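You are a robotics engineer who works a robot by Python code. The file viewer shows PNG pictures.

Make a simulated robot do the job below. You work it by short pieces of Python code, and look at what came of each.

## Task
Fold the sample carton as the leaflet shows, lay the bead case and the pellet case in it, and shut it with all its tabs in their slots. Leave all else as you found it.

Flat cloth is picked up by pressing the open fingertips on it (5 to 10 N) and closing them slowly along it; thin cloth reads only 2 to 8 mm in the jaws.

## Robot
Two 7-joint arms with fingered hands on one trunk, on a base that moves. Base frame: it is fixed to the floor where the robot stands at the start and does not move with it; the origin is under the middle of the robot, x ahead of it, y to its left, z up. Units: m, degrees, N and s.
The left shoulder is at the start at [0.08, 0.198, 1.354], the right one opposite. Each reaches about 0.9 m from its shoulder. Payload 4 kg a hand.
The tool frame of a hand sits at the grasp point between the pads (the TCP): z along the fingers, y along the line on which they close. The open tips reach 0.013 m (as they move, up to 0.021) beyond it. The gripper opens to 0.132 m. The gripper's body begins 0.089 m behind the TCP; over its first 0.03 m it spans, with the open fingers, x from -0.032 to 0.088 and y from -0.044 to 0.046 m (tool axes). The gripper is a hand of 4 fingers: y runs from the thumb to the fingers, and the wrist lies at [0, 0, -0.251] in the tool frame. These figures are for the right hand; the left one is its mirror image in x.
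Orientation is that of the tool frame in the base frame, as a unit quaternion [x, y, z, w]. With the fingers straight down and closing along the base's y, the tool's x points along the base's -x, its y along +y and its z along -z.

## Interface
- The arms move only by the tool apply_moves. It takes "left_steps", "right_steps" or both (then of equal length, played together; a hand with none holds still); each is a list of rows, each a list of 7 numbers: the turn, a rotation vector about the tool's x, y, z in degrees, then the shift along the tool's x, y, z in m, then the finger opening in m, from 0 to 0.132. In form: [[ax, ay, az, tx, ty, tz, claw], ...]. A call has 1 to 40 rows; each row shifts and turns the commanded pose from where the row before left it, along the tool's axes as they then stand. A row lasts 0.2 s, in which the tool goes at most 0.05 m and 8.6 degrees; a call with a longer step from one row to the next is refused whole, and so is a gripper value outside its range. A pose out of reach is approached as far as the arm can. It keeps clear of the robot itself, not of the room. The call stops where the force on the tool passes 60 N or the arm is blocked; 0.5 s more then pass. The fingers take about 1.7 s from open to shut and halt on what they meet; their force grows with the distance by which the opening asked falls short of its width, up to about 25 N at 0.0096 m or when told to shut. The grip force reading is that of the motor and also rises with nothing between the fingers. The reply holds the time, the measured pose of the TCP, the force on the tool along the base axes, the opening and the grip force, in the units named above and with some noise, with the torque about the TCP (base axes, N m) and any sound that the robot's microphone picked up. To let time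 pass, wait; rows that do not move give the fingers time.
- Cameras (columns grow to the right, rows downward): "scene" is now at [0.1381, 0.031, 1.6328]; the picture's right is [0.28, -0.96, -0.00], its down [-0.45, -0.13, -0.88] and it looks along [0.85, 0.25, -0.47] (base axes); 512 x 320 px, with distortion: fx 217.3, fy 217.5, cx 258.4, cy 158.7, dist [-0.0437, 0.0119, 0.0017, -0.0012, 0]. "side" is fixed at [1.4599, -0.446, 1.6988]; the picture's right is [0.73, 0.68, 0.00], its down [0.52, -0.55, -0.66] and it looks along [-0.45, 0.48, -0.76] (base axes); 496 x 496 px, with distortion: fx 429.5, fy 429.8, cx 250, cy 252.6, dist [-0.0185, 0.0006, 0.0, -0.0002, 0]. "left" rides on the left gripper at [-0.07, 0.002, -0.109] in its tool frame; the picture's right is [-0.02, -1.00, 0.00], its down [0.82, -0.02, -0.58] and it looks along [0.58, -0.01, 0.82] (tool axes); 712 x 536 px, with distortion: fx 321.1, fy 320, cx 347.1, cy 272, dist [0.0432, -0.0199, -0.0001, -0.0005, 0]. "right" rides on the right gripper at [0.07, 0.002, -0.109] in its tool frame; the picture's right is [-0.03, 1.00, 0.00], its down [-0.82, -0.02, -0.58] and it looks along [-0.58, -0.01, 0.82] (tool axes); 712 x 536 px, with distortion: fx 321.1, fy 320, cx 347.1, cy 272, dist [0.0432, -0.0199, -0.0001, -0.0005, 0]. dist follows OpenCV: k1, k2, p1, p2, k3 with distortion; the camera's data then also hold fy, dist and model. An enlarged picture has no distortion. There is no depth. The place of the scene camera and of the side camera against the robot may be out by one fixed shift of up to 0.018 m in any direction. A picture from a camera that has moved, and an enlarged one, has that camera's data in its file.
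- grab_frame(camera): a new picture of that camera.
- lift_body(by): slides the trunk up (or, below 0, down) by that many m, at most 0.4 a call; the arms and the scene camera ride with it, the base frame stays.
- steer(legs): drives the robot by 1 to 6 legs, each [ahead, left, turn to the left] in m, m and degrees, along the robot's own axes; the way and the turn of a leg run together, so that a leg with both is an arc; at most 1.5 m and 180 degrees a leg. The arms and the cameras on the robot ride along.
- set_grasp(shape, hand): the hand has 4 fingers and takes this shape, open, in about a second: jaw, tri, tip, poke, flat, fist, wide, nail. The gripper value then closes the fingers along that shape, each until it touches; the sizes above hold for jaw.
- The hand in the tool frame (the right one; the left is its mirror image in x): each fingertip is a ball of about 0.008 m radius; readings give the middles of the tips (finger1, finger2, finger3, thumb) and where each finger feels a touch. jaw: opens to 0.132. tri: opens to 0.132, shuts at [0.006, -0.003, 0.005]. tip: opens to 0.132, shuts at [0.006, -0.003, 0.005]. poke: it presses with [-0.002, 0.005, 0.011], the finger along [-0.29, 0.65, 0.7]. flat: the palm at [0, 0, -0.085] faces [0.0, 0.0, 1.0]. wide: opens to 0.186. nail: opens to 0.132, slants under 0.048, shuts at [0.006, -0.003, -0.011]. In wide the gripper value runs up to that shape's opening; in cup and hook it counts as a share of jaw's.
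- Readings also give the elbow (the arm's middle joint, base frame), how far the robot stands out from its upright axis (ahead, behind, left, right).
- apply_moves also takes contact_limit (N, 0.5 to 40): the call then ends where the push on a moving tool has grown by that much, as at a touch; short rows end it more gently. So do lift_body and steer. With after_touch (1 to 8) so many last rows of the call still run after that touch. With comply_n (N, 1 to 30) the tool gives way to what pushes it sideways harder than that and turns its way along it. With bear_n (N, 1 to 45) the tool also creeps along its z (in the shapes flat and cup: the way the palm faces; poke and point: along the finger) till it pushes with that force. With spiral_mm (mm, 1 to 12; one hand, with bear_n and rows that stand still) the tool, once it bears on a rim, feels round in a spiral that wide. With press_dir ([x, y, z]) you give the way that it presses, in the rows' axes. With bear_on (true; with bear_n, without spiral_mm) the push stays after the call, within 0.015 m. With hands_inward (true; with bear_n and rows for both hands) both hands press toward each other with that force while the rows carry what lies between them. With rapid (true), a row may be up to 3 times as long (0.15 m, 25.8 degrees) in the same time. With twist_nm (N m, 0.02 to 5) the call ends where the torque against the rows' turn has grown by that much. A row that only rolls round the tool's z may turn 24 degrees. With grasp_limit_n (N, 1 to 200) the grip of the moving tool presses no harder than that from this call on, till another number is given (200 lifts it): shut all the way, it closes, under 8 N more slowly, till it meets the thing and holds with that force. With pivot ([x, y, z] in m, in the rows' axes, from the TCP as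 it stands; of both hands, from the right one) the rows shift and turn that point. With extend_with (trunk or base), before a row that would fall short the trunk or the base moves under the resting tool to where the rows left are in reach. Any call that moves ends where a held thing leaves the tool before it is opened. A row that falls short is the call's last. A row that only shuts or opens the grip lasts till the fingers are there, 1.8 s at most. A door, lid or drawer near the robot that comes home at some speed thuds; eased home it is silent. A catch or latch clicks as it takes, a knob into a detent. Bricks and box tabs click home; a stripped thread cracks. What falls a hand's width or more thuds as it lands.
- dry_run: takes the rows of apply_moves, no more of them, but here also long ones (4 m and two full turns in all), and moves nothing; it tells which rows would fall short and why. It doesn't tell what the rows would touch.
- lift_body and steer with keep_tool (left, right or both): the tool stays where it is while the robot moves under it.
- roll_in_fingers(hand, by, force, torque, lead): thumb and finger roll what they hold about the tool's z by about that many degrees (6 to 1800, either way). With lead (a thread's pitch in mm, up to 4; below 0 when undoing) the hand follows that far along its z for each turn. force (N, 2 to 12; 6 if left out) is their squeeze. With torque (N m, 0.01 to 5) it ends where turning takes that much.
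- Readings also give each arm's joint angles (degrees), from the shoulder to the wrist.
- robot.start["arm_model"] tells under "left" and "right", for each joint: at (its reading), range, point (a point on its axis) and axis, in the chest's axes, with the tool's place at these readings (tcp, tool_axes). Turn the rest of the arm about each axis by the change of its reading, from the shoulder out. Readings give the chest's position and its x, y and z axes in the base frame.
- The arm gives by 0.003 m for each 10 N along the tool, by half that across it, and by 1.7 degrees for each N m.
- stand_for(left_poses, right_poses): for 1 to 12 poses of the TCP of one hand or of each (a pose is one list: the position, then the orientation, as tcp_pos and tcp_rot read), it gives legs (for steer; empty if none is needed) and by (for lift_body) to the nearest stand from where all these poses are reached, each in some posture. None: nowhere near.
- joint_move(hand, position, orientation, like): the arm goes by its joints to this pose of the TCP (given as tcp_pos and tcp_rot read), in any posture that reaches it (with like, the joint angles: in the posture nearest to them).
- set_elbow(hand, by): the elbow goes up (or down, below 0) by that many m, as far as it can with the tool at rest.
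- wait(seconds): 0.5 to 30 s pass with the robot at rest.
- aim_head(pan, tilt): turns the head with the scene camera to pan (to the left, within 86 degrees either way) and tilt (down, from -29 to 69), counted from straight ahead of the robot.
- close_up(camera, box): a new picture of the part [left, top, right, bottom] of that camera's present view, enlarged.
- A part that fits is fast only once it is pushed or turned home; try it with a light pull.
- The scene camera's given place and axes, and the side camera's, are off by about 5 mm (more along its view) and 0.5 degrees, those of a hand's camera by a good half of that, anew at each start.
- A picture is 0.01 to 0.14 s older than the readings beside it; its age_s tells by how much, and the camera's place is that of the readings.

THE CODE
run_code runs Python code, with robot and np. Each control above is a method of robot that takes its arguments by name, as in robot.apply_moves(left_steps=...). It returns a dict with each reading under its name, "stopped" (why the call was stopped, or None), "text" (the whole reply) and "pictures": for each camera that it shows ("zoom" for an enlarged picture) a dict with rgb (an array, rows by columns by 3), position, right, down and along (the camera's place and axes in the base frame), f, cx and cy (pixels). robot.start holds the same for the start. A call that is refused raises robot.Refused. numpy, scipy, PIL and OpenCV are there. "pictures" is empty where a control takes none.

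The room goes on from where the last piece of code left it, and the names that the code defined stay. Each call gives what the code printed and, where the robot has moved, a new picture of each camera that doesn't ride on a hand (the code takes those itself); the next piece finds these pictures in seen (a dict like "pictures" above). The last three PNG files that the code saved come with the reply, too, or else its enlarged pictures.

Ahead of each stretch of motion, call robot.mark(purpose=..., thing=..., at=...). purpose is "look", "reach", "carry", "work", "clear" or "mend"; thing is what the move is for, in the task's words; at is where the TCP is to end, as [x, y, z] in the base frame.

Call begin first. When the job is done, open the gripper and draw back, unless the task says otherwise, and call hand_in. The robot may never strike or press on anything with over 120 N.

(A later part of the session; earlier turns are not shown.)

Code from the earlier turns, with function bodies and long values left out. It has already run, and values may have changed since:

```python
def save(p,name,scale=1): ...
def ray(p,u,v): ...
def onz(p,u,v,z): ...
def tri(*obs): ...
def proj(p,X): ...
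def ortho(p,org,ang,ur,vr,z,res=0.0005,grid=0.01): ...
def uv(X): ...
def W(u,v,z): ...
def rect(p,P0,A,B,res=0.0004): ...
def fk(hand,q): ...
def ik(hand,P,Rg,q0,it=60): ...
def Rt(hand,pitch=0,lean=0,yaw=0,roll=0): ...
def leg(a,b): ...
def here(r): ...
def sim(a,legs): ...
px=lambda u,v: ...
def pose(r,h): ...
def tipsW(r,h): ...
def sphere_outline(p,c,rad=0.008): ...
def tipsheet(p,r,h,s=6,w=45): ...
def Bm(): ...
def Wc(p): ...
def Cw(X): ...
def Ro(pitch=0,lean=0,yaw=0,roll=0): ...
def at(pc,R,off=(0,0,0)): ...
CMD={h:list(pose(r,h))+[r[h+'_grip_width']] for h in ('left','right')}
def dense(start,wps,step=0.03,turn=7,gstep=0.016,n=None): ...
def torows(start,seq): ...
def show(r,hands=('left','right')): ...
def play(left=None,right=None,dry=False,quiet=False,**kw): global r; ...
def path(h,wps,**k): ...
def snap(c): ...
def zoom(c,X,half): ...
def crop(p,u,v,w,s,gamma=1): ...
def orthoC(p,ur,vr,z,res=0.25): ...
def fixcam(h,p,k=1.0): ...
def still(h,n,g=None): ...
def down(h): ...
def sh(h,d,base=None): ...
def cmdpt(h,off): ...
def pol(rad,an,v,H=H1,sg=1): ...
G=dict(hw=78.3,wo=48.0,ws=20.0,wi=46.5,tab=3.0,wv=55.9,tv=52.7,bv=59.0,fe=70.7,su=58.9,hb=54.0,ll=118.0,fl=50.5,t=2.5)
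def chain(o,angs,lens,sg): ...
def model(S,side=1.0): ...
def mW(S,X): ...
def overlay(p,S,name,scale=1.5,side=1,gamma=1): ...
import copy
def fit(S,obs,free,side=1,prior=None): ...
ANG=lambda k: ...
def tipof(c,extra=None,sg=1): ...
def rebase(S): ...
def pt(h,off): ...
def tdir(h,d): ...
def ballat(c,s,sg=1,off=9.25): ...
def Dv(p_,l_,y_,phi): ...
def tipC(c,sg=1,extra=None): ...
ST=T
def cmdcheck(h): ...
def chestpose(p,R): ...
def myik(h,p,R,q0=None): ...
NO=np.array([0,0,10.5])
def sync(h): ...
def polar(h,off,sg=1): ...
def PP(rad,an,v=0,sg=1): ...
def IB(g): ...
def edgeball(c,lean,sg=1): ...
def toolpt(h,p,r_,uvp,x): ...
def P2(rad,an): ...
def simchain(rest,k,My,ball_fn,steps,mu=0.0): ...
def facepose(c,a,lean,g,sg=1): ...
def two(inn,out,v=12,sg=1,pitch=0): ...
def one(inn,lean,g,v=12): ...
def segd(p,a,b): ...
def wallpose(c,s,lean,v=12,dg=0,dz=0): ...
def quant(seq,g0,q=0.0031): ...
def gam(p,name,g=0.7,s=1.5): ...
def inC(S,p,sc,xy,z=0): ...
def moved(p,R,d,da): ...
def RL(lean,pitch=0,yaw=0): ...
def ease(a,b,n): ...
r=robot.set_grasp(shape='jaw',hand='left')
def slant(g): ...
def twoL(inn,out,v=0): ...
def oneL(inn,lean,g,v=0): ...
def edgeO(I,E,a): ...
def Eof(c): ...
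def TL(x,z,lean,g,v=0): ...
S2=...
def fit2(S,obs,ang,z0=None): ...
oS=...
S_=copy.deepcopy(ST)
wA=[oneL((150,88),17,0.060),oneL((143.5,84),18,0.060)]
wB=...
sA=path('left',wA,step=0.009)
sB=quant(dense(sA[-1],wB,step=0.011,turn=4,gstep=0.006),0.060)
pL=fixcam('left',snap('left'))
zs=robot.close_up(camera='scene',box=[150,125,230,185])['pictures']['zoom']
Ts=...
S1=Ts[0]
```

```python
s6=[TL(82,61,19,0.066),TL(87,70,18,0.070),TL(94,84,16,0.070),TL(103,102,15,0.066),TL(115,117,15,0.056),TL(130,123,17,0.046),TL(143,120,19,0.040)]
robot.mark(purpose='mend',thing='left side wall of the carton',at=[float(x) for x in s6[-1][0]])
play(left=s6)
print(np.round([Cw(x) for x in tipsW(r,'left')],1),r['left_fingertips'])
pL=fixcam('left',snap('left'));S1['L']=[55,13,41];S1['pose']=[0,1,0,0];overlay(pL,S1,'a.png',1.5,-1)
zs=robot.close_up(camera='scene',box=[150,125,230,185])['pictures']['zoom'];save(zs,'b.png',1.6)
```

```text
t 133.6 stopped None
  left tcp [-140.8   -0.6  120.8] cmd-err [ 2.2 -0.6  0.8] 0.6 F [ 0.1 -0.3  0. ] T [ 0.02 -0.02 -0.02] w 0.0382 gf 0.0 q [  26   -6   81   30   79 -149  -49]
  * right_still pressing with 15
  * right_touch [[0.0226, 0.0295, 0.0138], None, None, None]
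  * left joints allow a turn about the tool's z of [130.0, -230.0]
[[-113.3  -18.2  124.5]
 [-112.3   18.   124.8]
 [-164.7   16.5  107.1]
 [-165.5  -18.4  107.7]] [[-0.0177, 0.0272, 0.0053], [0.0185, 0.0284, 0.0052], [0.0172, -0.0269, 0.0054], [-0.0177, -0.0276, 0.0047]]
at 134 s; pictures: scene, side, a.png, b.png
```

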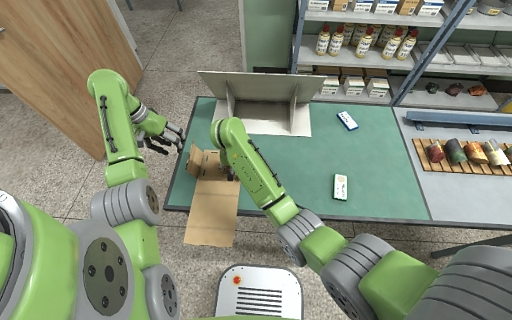

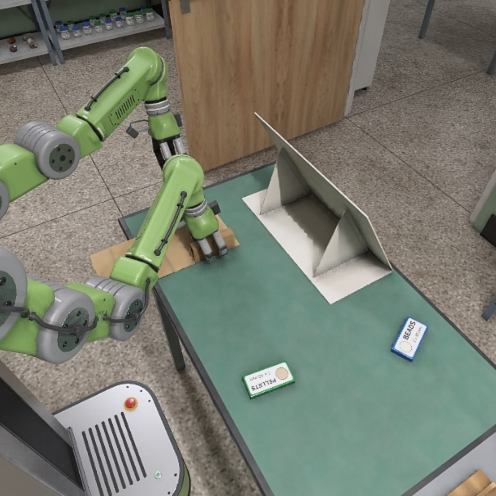

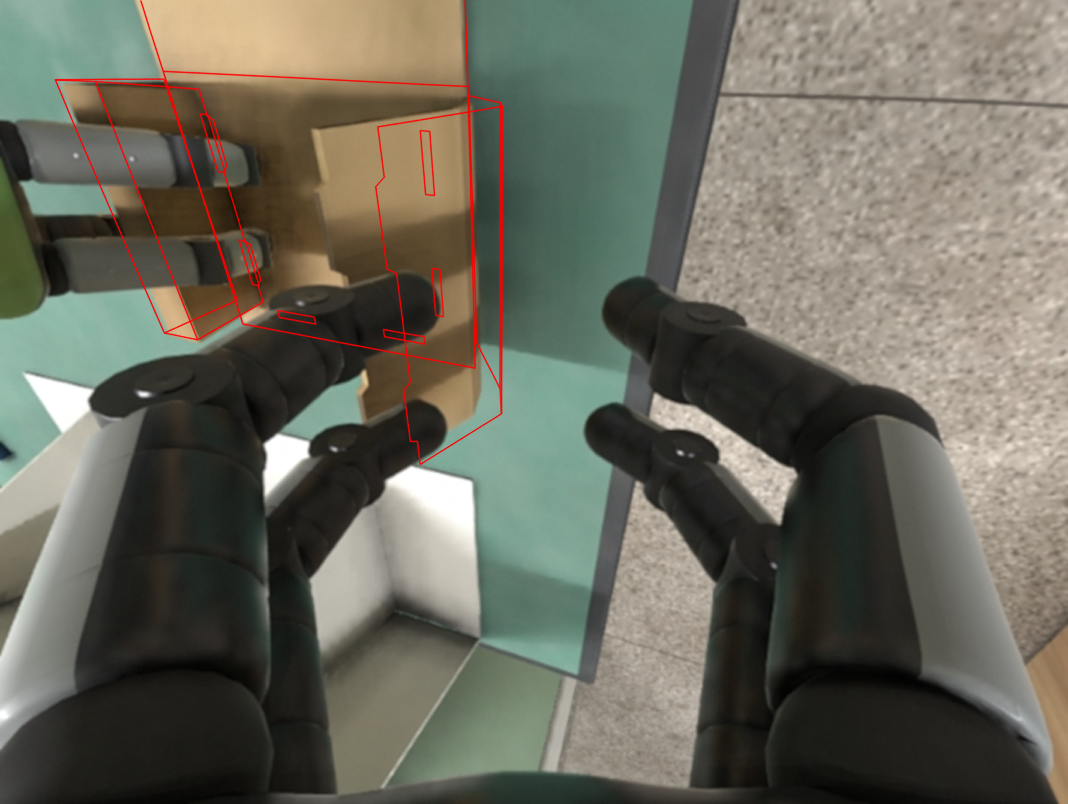

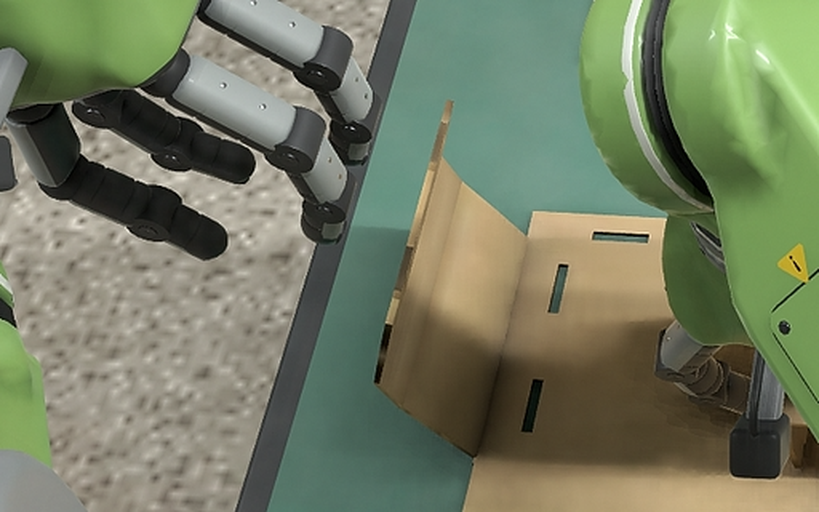

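```python
ST['L']=[63,13,38]
Ts=fit2(ST,[(pL,1.5,{'L4b-':(318,128),'L3b-':(466,106),'L3f-':(474,415),'L2f-':(481,390),'Ltob-':(317,191),'Ltif-':(360,392)},[0,0,0,0],np.array([1.5,1.5,1,.3])),(zs,1.6,{'Fl+':(533,211),'L1f+':(528,238),'L1b+':(475,455),'L3b=':(378,383),'L4b=':(387,325),'L4f=':(450,101),'L2f+':(462,181),'Lsi2b+':(545,379),'Lso1b+':(522,432)},[6,11,12,0],np.array([5,5,3,1]))],ANG('L'))
S1=Ts[0];overlay(pL,S1,'a.png',1.5,-1);overlay(zs,Ts[1],'b.png',1.6,1);print(np.round(chain((G['hw'],1.25),S1['L'],[48,20,49.5],1)[0],1))
```

```text
{'R': [90, 90, 90], 'L': [64.5, 11.8, 35.6], 'B': [0, 0, 0], 'pose': [0.7, 1.6, 0.7, -0.0]} [[7.3, 11.6, 12.3, 0.3]] res [ 0.8 -0.3 -2.4  1.  -0.2  1.4 -0.2  1.   1.6 -2.4  0.   0.2  0.4  1.1  0.7 -0.1 -0.2 -0.1  0.3 -0.1  1.2  1.1 -1.9  0.1  1.7 -1.3  0.4  0.3  0.   0.4 -1.2
  0.5 -0.4 -0.6  0.3  0.1  0.1  0.3  0.  -0.  -0. ]
[[ 78.3   1.2]
 [ 99.   44.6]
 [103.7  64. ]
 [ 85.3 110. ]]
at 134 s; pictures: a.png, b.png
```

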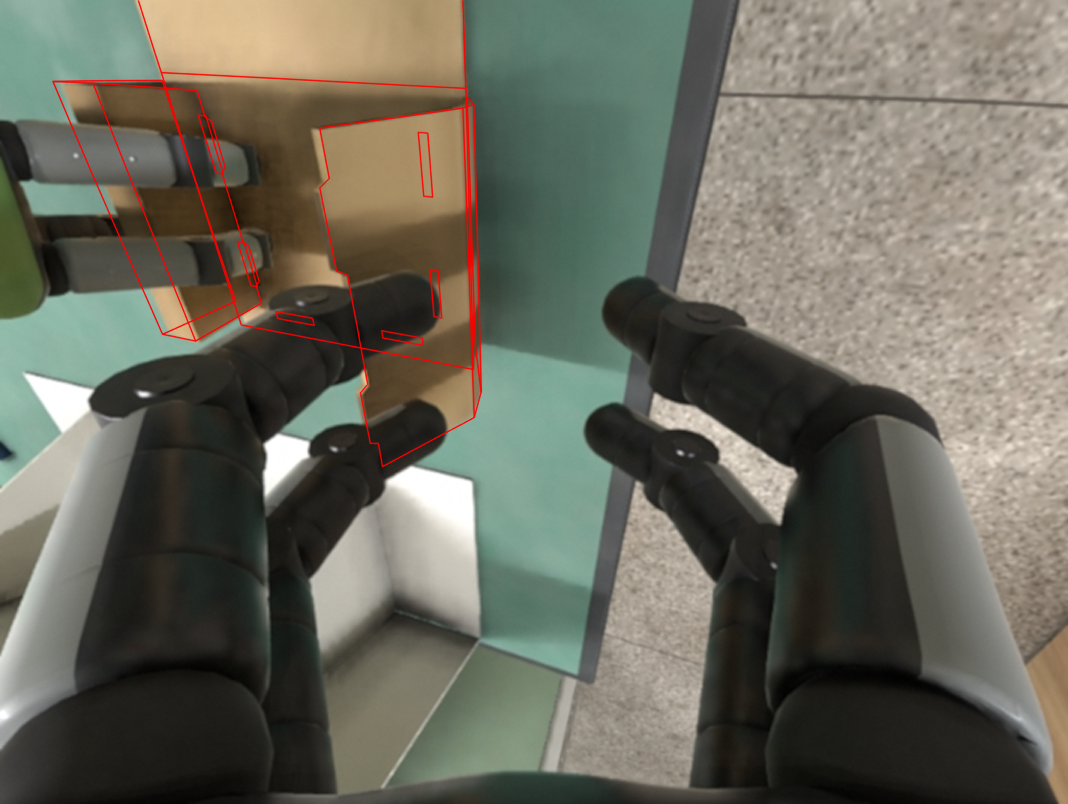

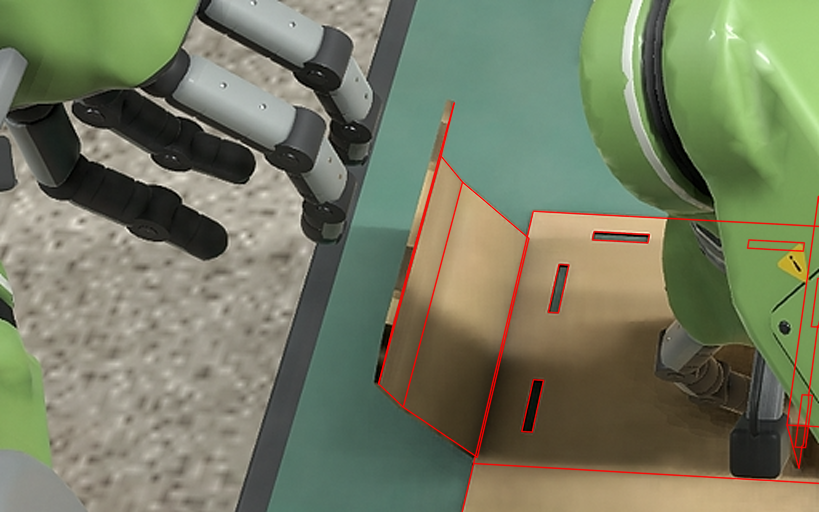

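```python
g=CMD['left'][2]
wA=[oneL((109,104),20,g),oneL((101,95),22,g)]
wB=[oneL((86,93.5),25,g),oneL((71,88),28,g),oneL((61,80),29,g),oneL((54,70),27,g),oneL((49,60),20,g)]
sA=path('left',wA,step=0.012);sB=dense(sA[-1],wB,step=0.011,turn=4)
robot.mark(purpose='work',thing='left side wall of the carton',at=[float(x) for x in sB[-1][0]])
play(left=sA+sB)
print(np.round([Cw(x) for x in tipsW(r,'left')],1),r['left_fingertips'])
pL=fixcam('left',snap('left'));S1['L']=[70,70,54];overlay(pL,S1,'a.png',1.5,-1)
zs=robot.close_up(camera='scene',box=[150,125,230,185])['pictures']['zoom'];save(zs,'b.png',1.6)
```

```text
t 136.1 stopped None
  left tcp [-76.   -1.   56.1] cmd-err [ 1. -1.  1.] 0.7 F [-2.2 -0.7  2.2] T [ 0.   -0.04 -0.04] w 0.0416 gf 0.0 q [  19  -12   73   40   70 -136  -53]
  * left_touch [[-0.0172, 0.0261, 0.0144], None, [0.0177, -0.0215, 0.0055], [-0.0178, -0.0228, 0.0055]]
  * right_still pressing with 15
  * right_touch [[0.0232, 0.0283, 0.0142], None, None, None]
  * left joints allow a turn about the tool's z of [140.0, -240.0]
[[ -47.8  -18.7   61.3]
 [ -46.4   17.5   60.8]
 [-102.1   16.9   42.2]
 [-102.2  -18.4   41.4]] [[-0.0179, 0.0282, 0.0046], [0.0183, 0.0296, 0.0053], [0.0181, -0.0291, 0.0043], [-0.0172, -0.0297, 0.0052]]
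at 136 s; pictures: scene, side, a.png, b.png
```

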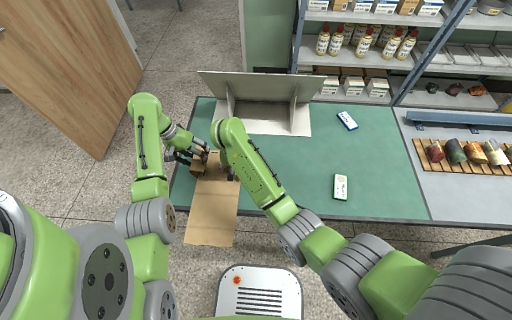

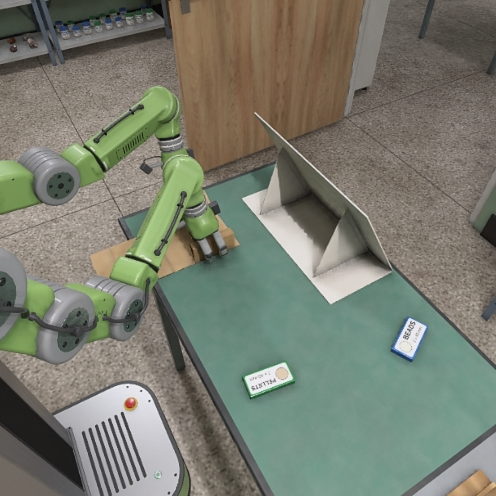

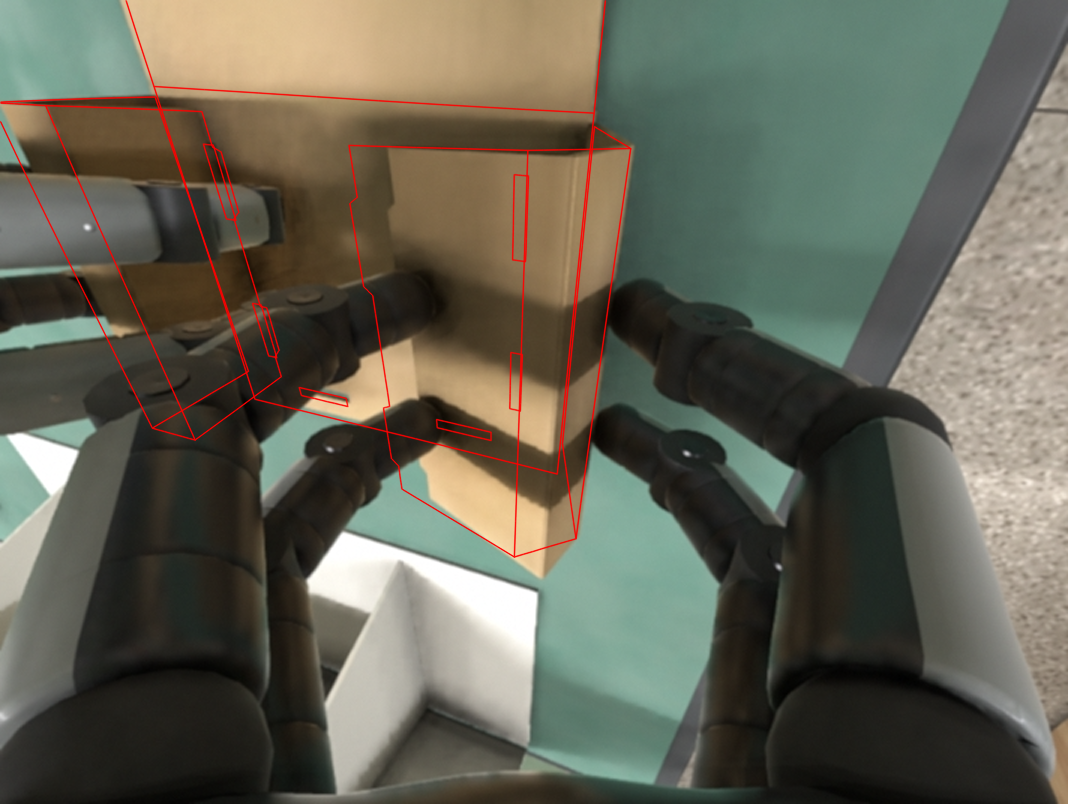

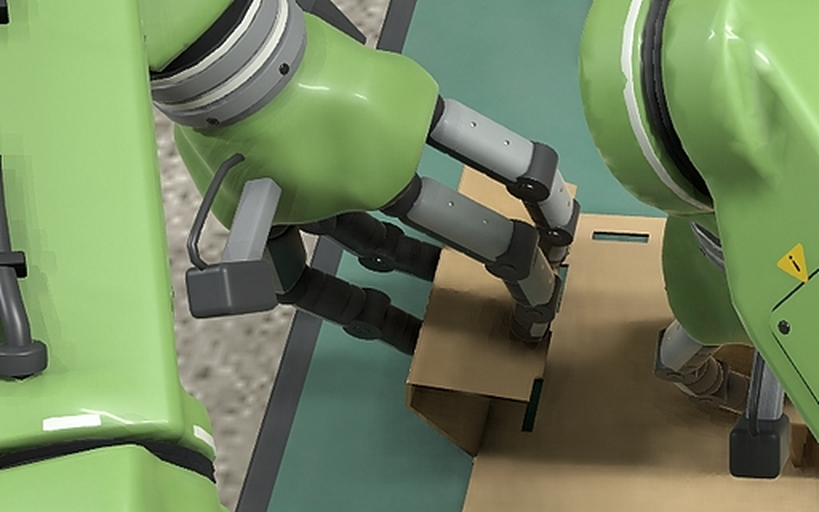

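```python
ST['L']=[70,45,82]
Ts=fit2(ST,[(pL,1.5,{'L4b-':(388,148),'L3b-':(577,154),'L2b-':(634,147),'L3f-':(543,578),'L2f-':(575,541),'L4f-':(429,497),'Ltob-':(388,211)},[0.7,1.6,0,0],np.array([1.5,1.5,1,.3])),(zs,1.6,{'L1b+':(475,455),'L3b-':(408,382),'L2b-':(408,406),'L4b-':(531,398),'L3f-':(464,165),'L4f-':(577,186),'Lso1b+':(522,432)},[7,11.6,12,0.2],np.array([3,3,2,.5]))],ANG('L'))
S1=Ts[0];overlay(pL,S1,'a.png',1.5,-1);overlay(zs,Ts[1],'b.png',1.6,-1);print(np.round(chain((G['hw'],1.25),S1['L'],[48,20,49.5],1)[0],1))
```

```text
{'R': [90, 90, 90], 'L': [69.9, 36.7, 92.5], 'B': [0, 0, 0], 'pose': [0.2, 1.4, 0.1, 0.0]} [[5.5, 13.5, 8.5, 0.9]] res [ 0.4  0.4 -0.1  1.5 -0.  -0.6 -1.3  1.6  2.1 -3.5 -0.5  1.6 -0.4 -1.7 -0.3 -0.1  0.1  0.   1.3  1.7  0.4  1.  -0.9  0.6 -0.5  1.3  1.4 -5.6 -1.   0.7 -0.6
 -0.2 -0.5  0.6 -1.8  1.3 -0.  -0.1  0.1]
[[78.3  1.2]
 [94.8 46.3]
 [89.1 65.5]
 [42.3 49.3]]
at 136 s; pictures: a.png, b.png
```

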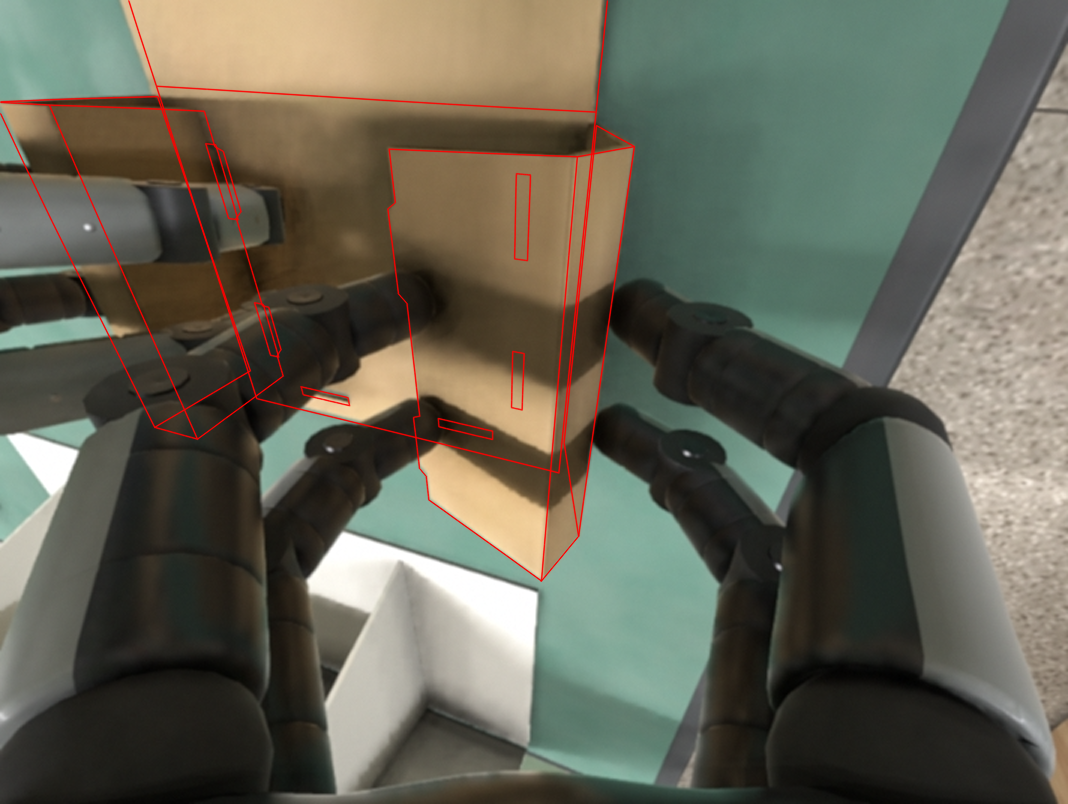

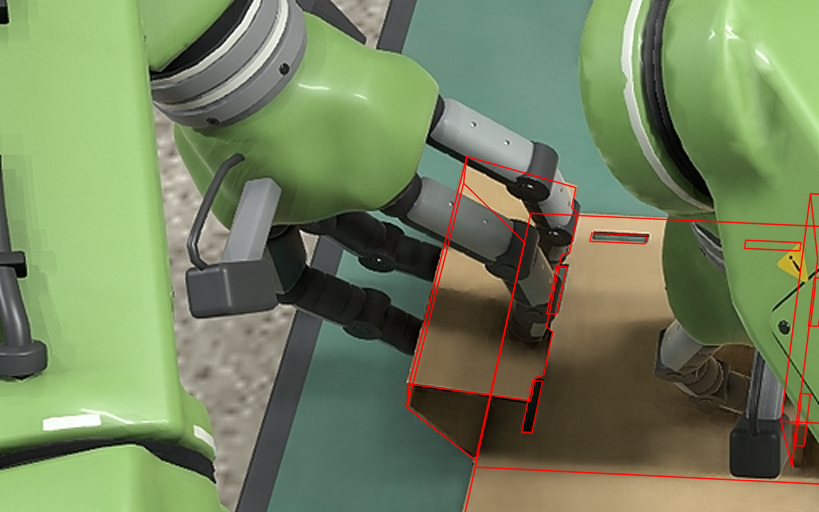

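```python
s7=[oneL((53,67),21,0.040),oneL((62,75),22,0.040),oneL((74,83),23,0.032),oneL((87,87),24,0.018),oneL((96,86),24,0.005),oneL((100,84),24,0.0),oneL((100,84),24,0.0)]
robot.mark(purpose='reach',thing='strip of the left side wall',at=[float(x) for x in s7[-1][0]])
play(left=s7)
print(np.round([Cw(x) for x in tipsW(r,'left')],1),r['left_fingertips'],pt('left',NO))
pL=fixcam('left',snap('left'));S1['L']=[66,18,58];overlay(pL,S1,'a.png',1.5,-1)
zs=robot.close_up(camera='scene',box=[150,125,230,185])['pictures']['zoom'];save(zs,'b.png',1.6)
```

```text
t 139.3 stopped None
  left tcp [-106.3   -0.4   86.4] cmd-err [ 0.5 -0.4 -0.1] 0.7 F [-0.5 -0.3  0.7] T [0.   0.   0.01] w 0.0 gf 24.9 q [  25   -8   77   32   78 -142  -52]
  * right_still pressing with 15
  * right_touch [[0.0229, 0.0286, 0.0134], None, None, None]
  * left joints allow a turn about the tool's z of [140.0, -240.0]
[[ -99.7  -18.9   84.3]
 [-100.2   17.5   83.1]
 [-108.4   18.    80.4]
 [-109.7  -18.1   80.4]] [[-0.0185, 0.0051, 0.0047], [0.0179, 0.0044, 0.0053], [0.0185, -0.0042, 0.0045], [-0.0176, -0.0056, 0.0043]] [-102.0738   -0.499    76.7794]
at 139 s; pictures: scene, side, a.png, b.png
```

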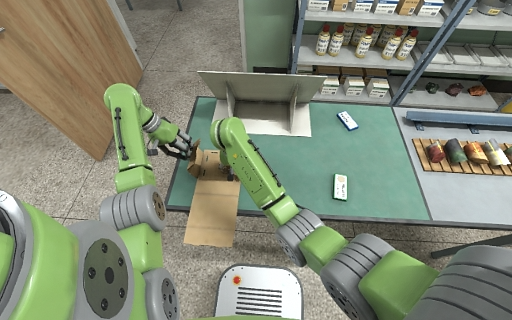

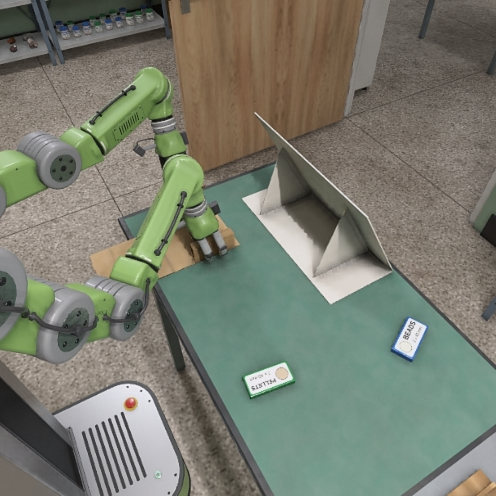

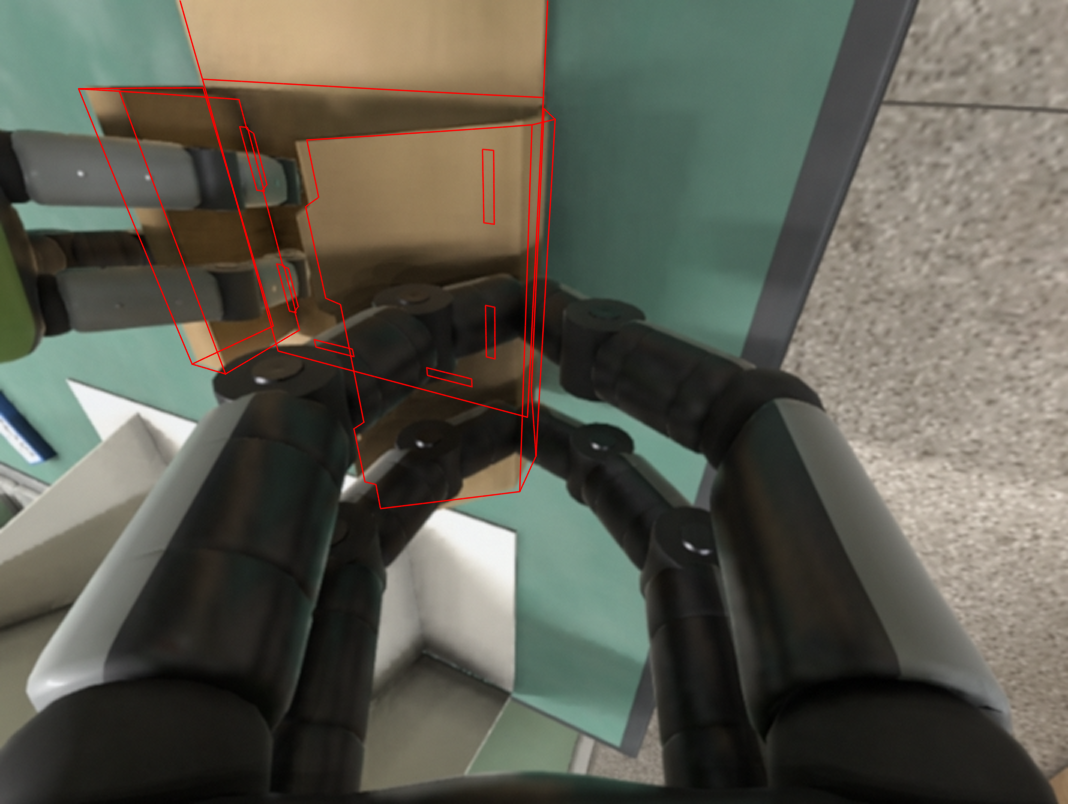

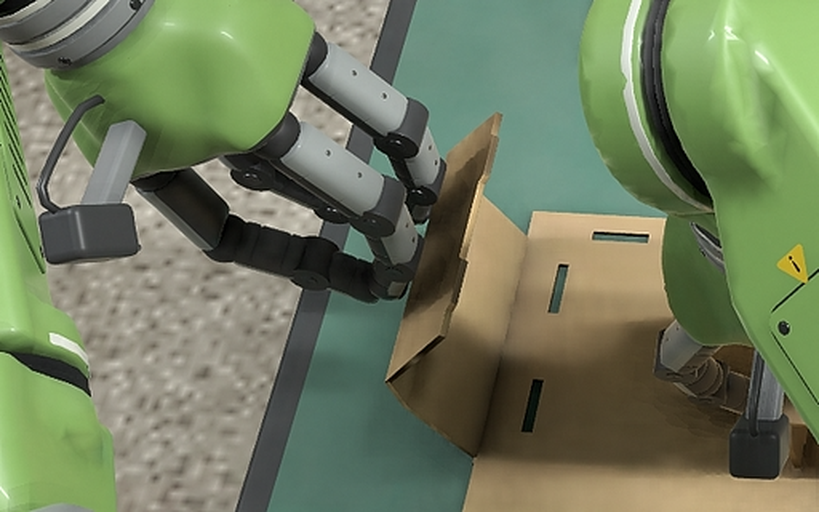

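```python
ST['L']=[67,21,50]
Ts=fit2(ST,[(pL,1.5,{'L4b-':(298,141),'L3b-':(521,124),'L2b-':(550,120),'L3f-':(517,491),'Ltob-':(297,209),'L1b+':(543,108)},[0.2,1.4,0,0],np.array([1.5,1.5,1,.3])),(zs,1.6,{'Fl+':(533,211),'L1f+':(528,238),'L1b+':(475,455),'L3b-':(387,379),'L4b-':(441,334),'L4f-':(499,113),'Lsi2b+':(545,379),'Lso1b+':(522,432)},[7,11.6,12,0.2],np.array([3,3,2,.5]))],ANG('L'))
S1=Ts[0];overlay(pL,S1,'a.png',1.5,-1);print(np.round(chain((G['hw'],1.25),S1['L'],[48,20,49.5],1)[0],1))
```

```text
{'R': [90, 90, 90], 'L': [68.8, 17.3, 45.7], 'B': [0, 0, 0], 'pose': [-0.8, 1.1, -0.4, 0.0]} [[6.7, 11.8, 11.7, 0.2]] res [ 0.1  0.6  1.6 -1.1  0.  -1.9 -1.9 -0.9  0.1  2.8 -1.4 -0.6 -0.7 -0.2 -0.4  0.  -0.2 -0.2  0.2 -0.2  0.7  0.9 -0.6  1.   1.3 -0.6  0.9 -0.4 -1.6  0.4 -0.9
 -0.8 -0.1  0.1 -0.2 -0.   0.  -0.  -0. ]
[[ 78.3   1.2]
 [ 95.7  46. ]
 [ 97.1  65.9]
 [ 64.1 102.9]]
at 139 s; pictures: a.png
```

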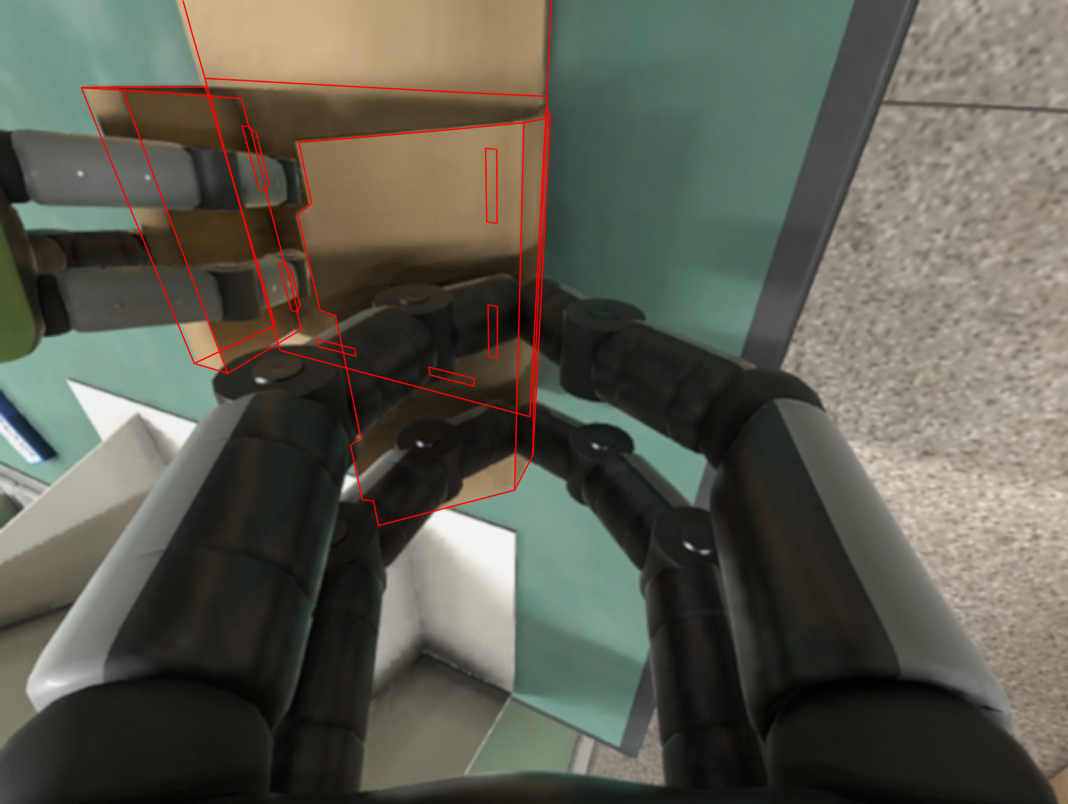

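```python
def NL(x,z,lean,g=0.0,v=0):
    R=RL(lean);p,R=at((-x,v,z),R,NO);return (p,R,g)
w8=[NL(103,69,24),NL(95,67.5,22),NL(87.5,65,20),NL(81,60.5,16),NL(76.5,56.5,12)]
s8=path('left',w8,step=0.005,turn=3)
robot.mark(purpose='work',thing='strip of the left side wall',at=[float(x) for x in s8[-1][0]])
play(left=s8)
print(np.round([Cw(x) for x in tipsW(r,'left')],1),pt('left',NO))
pL=fixcam('left',snap('left'));S1['L']=[72,62,65];overlay(pL,S1,'a.png',1.5,-1)
zs=robot.close_up(camera='scene',box=[150,125,230,185])['pictures']['zoom'];save(zs,'b.png',1.6)
```

```text
t 141.4 stopped None
  left tcp [-80.3   0.9  68.3] cmd-err [-1.6  0.9  1.5] 0.7 F [-3.   1.1  4. ] T [0.12 0.03 0.04] w 0.0 gf 12.4 q [  15  -15   76   43   63 -136  -50]
  * right_still pressing with 15
  * right_touch [[0.0229, 0.0285, 0.0145], None, None, None]
  * left joints allow a turn about the tool's z of [140.0, -230.0]
[[-74.7 -17.3  64.3]
 [-75.1  18.9  64. ]
 [-84.2  19.1  62.2]
 [-84.  -17.7  61.8]] [-78.1688   0.9241  58.011 ]
at 141 s; pictures: scene, side, a.png, b.png
```

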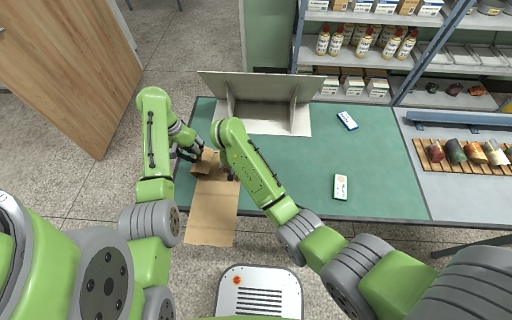

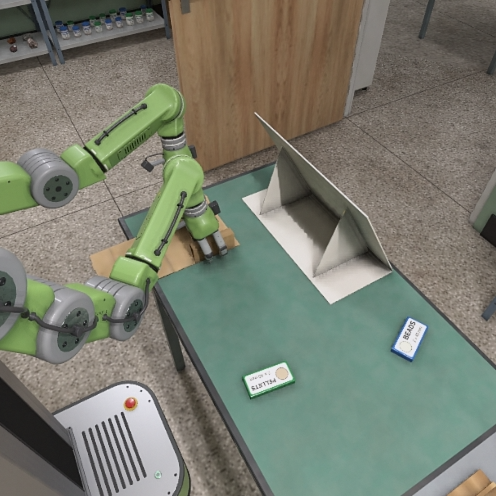

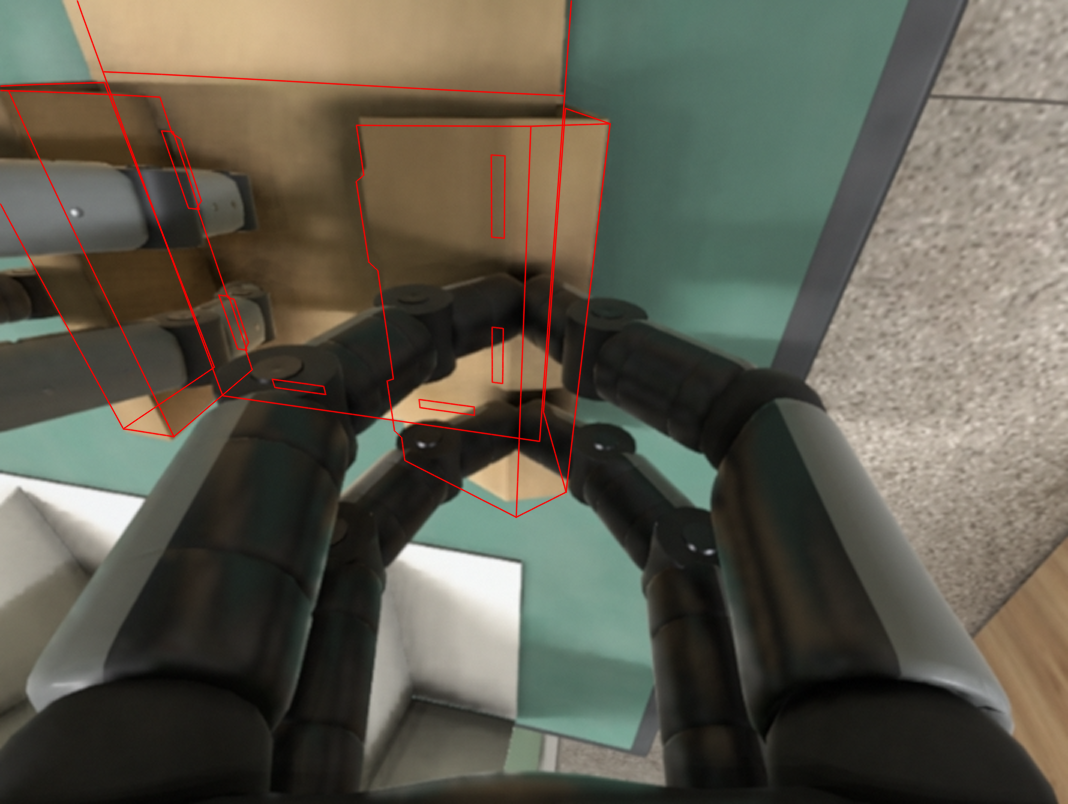

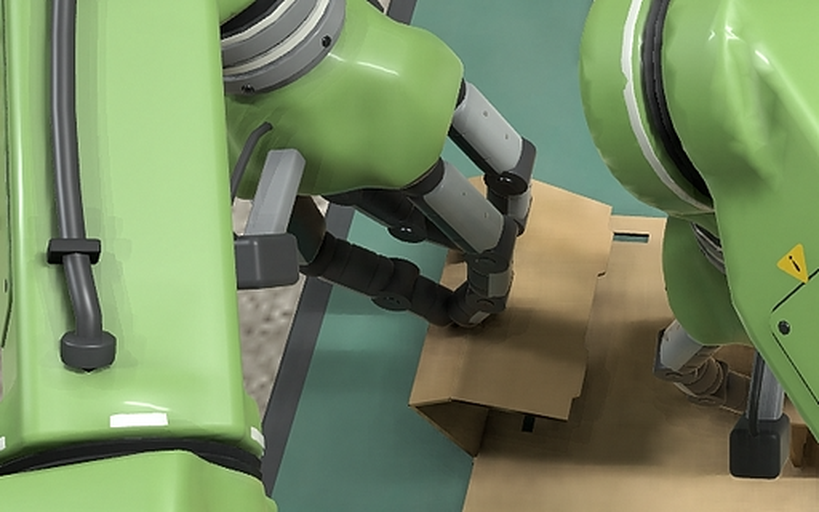

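```python
s9=[NL(75.5,52,9),NL(75,48,6),NL(75,45.5,4),NL(75,45.5,4)]
s9+=[TL(76,60,5,0.016),TL(77,62,6,0.030),TL(77,61,7,0.040)]
w=[oneL((45,50),10,0.040),oneL((39,43),5,0.040),oneL((33.5,36.5),-1,0.040),oneL((27,30),-5,0.040)]
s9+=dense(s9[-1],w,step=0.006,turn=3)
robot.mark(purpose='work',thing='left side wall of the carton',at=[float(x) for x in s9[-1][0]])
play(left=s9)
print(np.round([Cw(x) for x in tipsW(r,'left')],1),r['left_fingertips'])
pL=fixcam('left',snap('left'));S1['L']=[97,85,55];overlay(pL,S1,'a.png',1.5,-1)
zs=robot.close_up(camera='scene',box=[160,125,240,185])['pictures']['zoom'];save(zs,'b.png',1.6)
pR=fixcam('right',snap('right'));save(pR,'c.png',1.2)
```

```text
t 144.7 stopped None
  left tcp [-54.    0.   37.3] cmd-err [ 0.5  0.  -0.1] 0.8 F [ 2.9 -0.1  0.7] T [-0.04 -0.    0.04] w 0.0405 gf 0.1 q [   2  -17   70   49   41 -130  -46]
  * left_touch [None, None, None, [-0.0185, -0.0315, 0.0141]]
  * right_still pressing with 15
  * right_touch [[0.0229, 0.0295, 0.0134], None, None, None]
  * left joints allow a turn about the tool's z of [140.0, -220.0]
[[-28.  -17.4  31.1]
 [-26.9  18.6  29.3]
 [-82.7  17.2  35.6]
 [-82.6 -17.9  34.8]] [[-0.0175, 0.0264, 0.0038], [0.0185, 0.0278, 0.0052], [0.0173, -0.0284, 0.0044], [-0.0178, -0.0283, 0.0054]]
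at 145 s; pictures: scene, side, a.png, b.png, c.png
```

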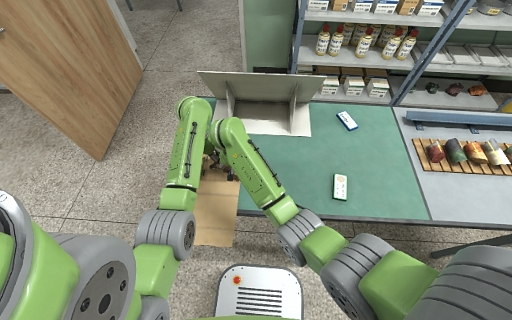

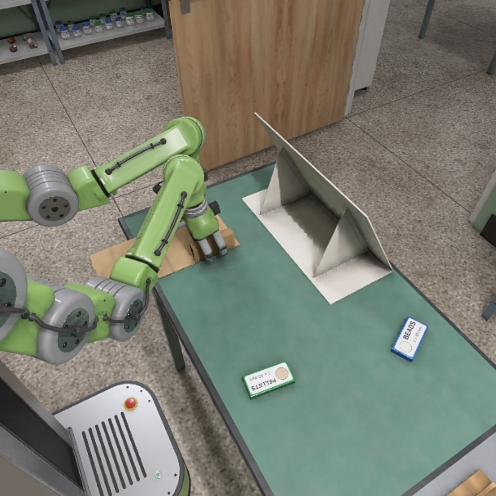

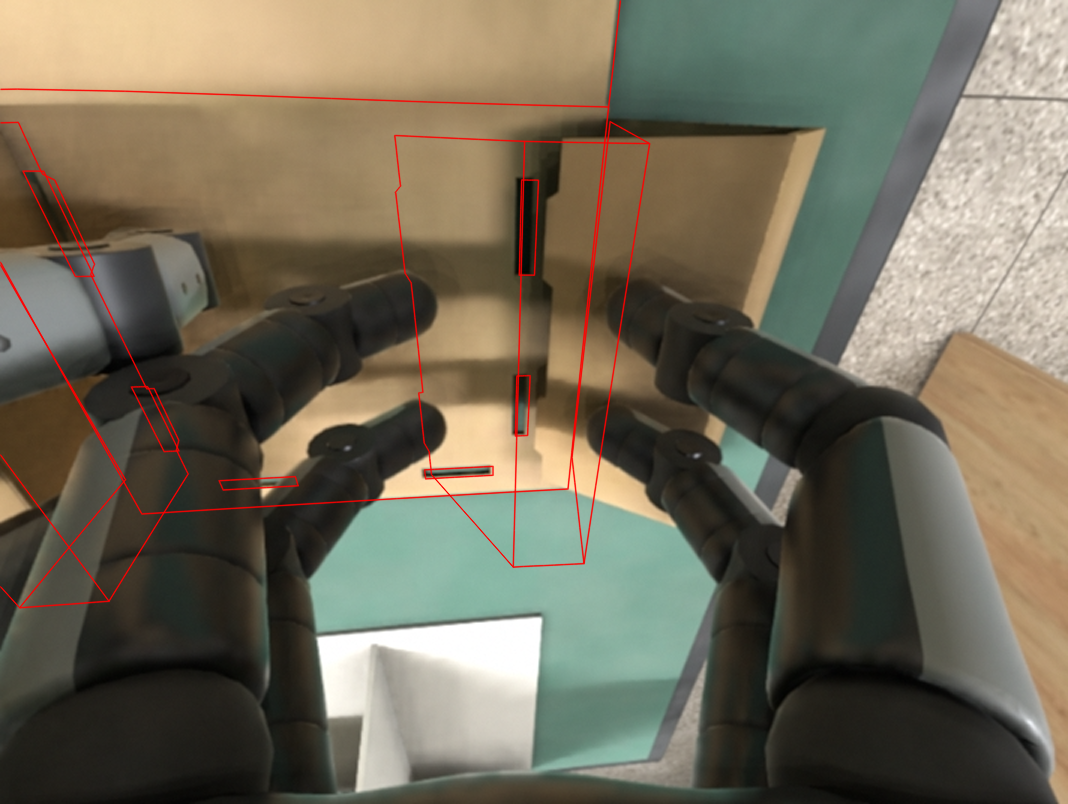

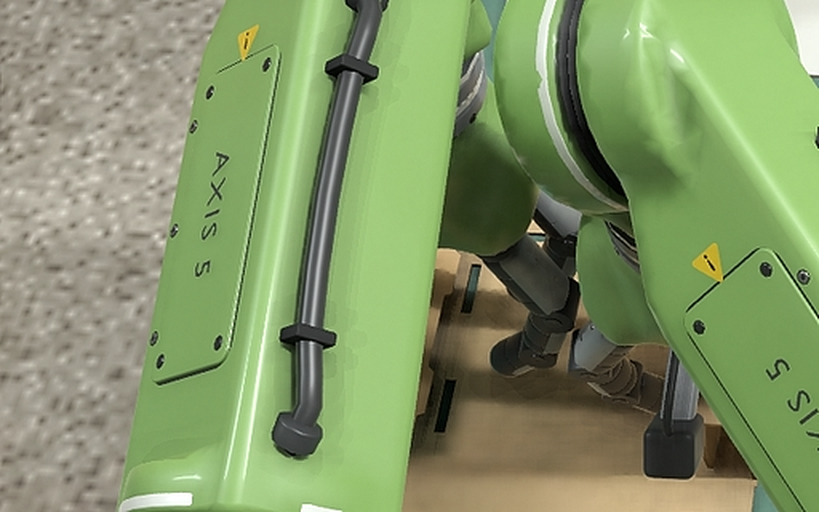

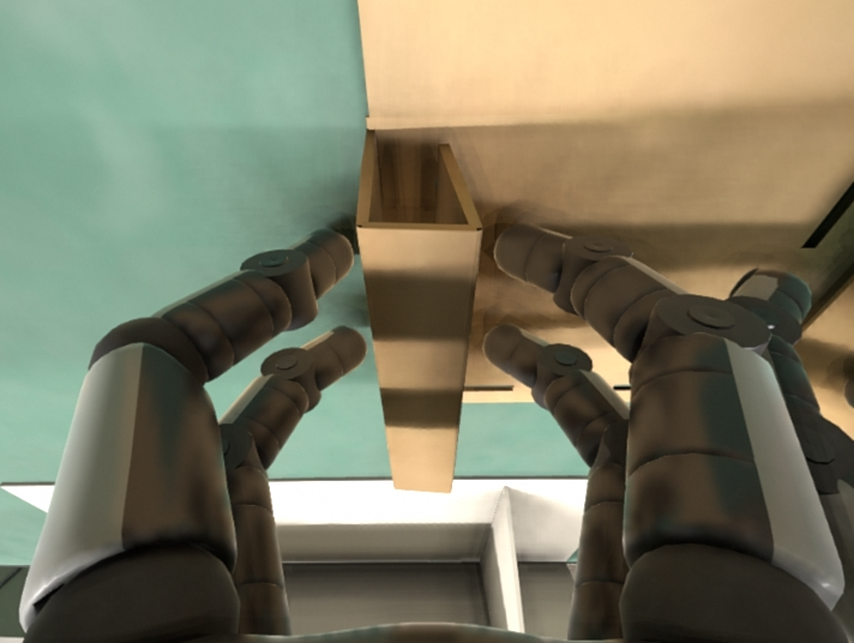

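```python
ST['L']=[42,85,85]
Ts=fit2(ST,[(pL,1.5,{'L4b-':(562,139),'L3b-':(797,130),'L2b-':(825,128),'L4f-':(541,483),'Ltob-':(547,198),'Ltib-':(543,278),'L1b+':(609,122),'Lsi1b+':(517,178),'Lsi2b+':(516,275),'Fl+':(568,489)},[0,1,0,0],np.array([2,2,1,.5]))],ANG('L'))
S1=Ts[0];overlay(pL,S1,'a.png',1.5,-1);print(np.round(chain((G['hw'],1.25),S1['L'],[48,20,49.5],1)[0],1))
```

```text
{'R': [90, 90, 90], 'L': [24.5, 112.4, 68.7], 'B': [0, 0, 0], 'pose': [-0.3, 0.6, 1.2, 0.2]} [] res [ 0.4 -0.1 -0.2  1.9 -0.5 -0.8 -0.1 -0.9 -0.1 -0.3 -0.2  1.6 -1.7 -2.2  1.6 -0.1  1.  -0.4 -0.1  0.7 -0.2 -0.2  1.2  0.4 -0.2  0.3 -0.2]
[[ 78.3   1.2]
 [122.   21.2]
 [107.4  34.8]
 [ 62.7  13.4]]
at 145 s; pictures: a.png
```

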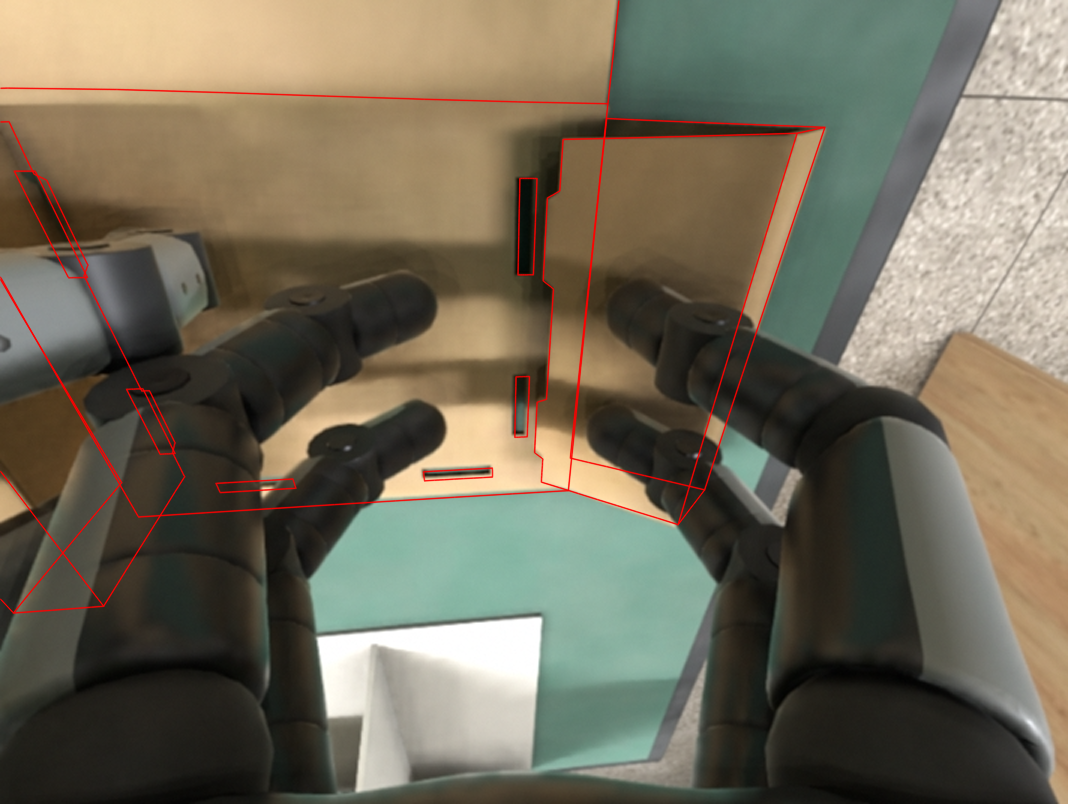

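```python
w=[TL(62,52,0,0.040),TL(76,68,8,0.040),TL(96,75,17,0.040),TL(112,70,24,0.040)]
s10=path('left',w,step=0.016,turn=6)
robot.mark(purpose='mend',thing='left side wall of the carton',at=[float(x) for x in s10[-1][0]])
play(left=s10)
print(np.round([Cw(x) for x in tipsW(r,'left')],1))
pL=fixcam('left',snap('left'));S1['L']=[35,90,46];overlay(pL,S1,'a.png',1.5,-1)
zs=robot.close_up(camera='scene',box=[150,125,230,185])['pictures']['zoom'];save(zs,'b.png',1.6)
```

```text
t 146.5 stopped None
  left tcp [-110.9    0.5   69.5] cmd-err [ 1.1  0.5 -0.5] 0.5 F [-0.3  0.1 -0.6] T [-0.02 -0.01 -0.01] w 0.0403 gf 0.1 q [  25   -7   74   32   76 -139  -56]
  * right_still pressing with 15
  * right_touch [[0.0231, 0.0292, 0.0141], None, None, None]
  * left joints allow a turn about the tool's z of [140.0, -240.0]
[[ -83.1  -17.4   76.6]
 [ -83.3   19.    75.8]
 [-135.1   17.8   54. ]
 [-134.7  -17.3   53.3]]
at 146 s; pictures: scene, side, a.png, b.png
```

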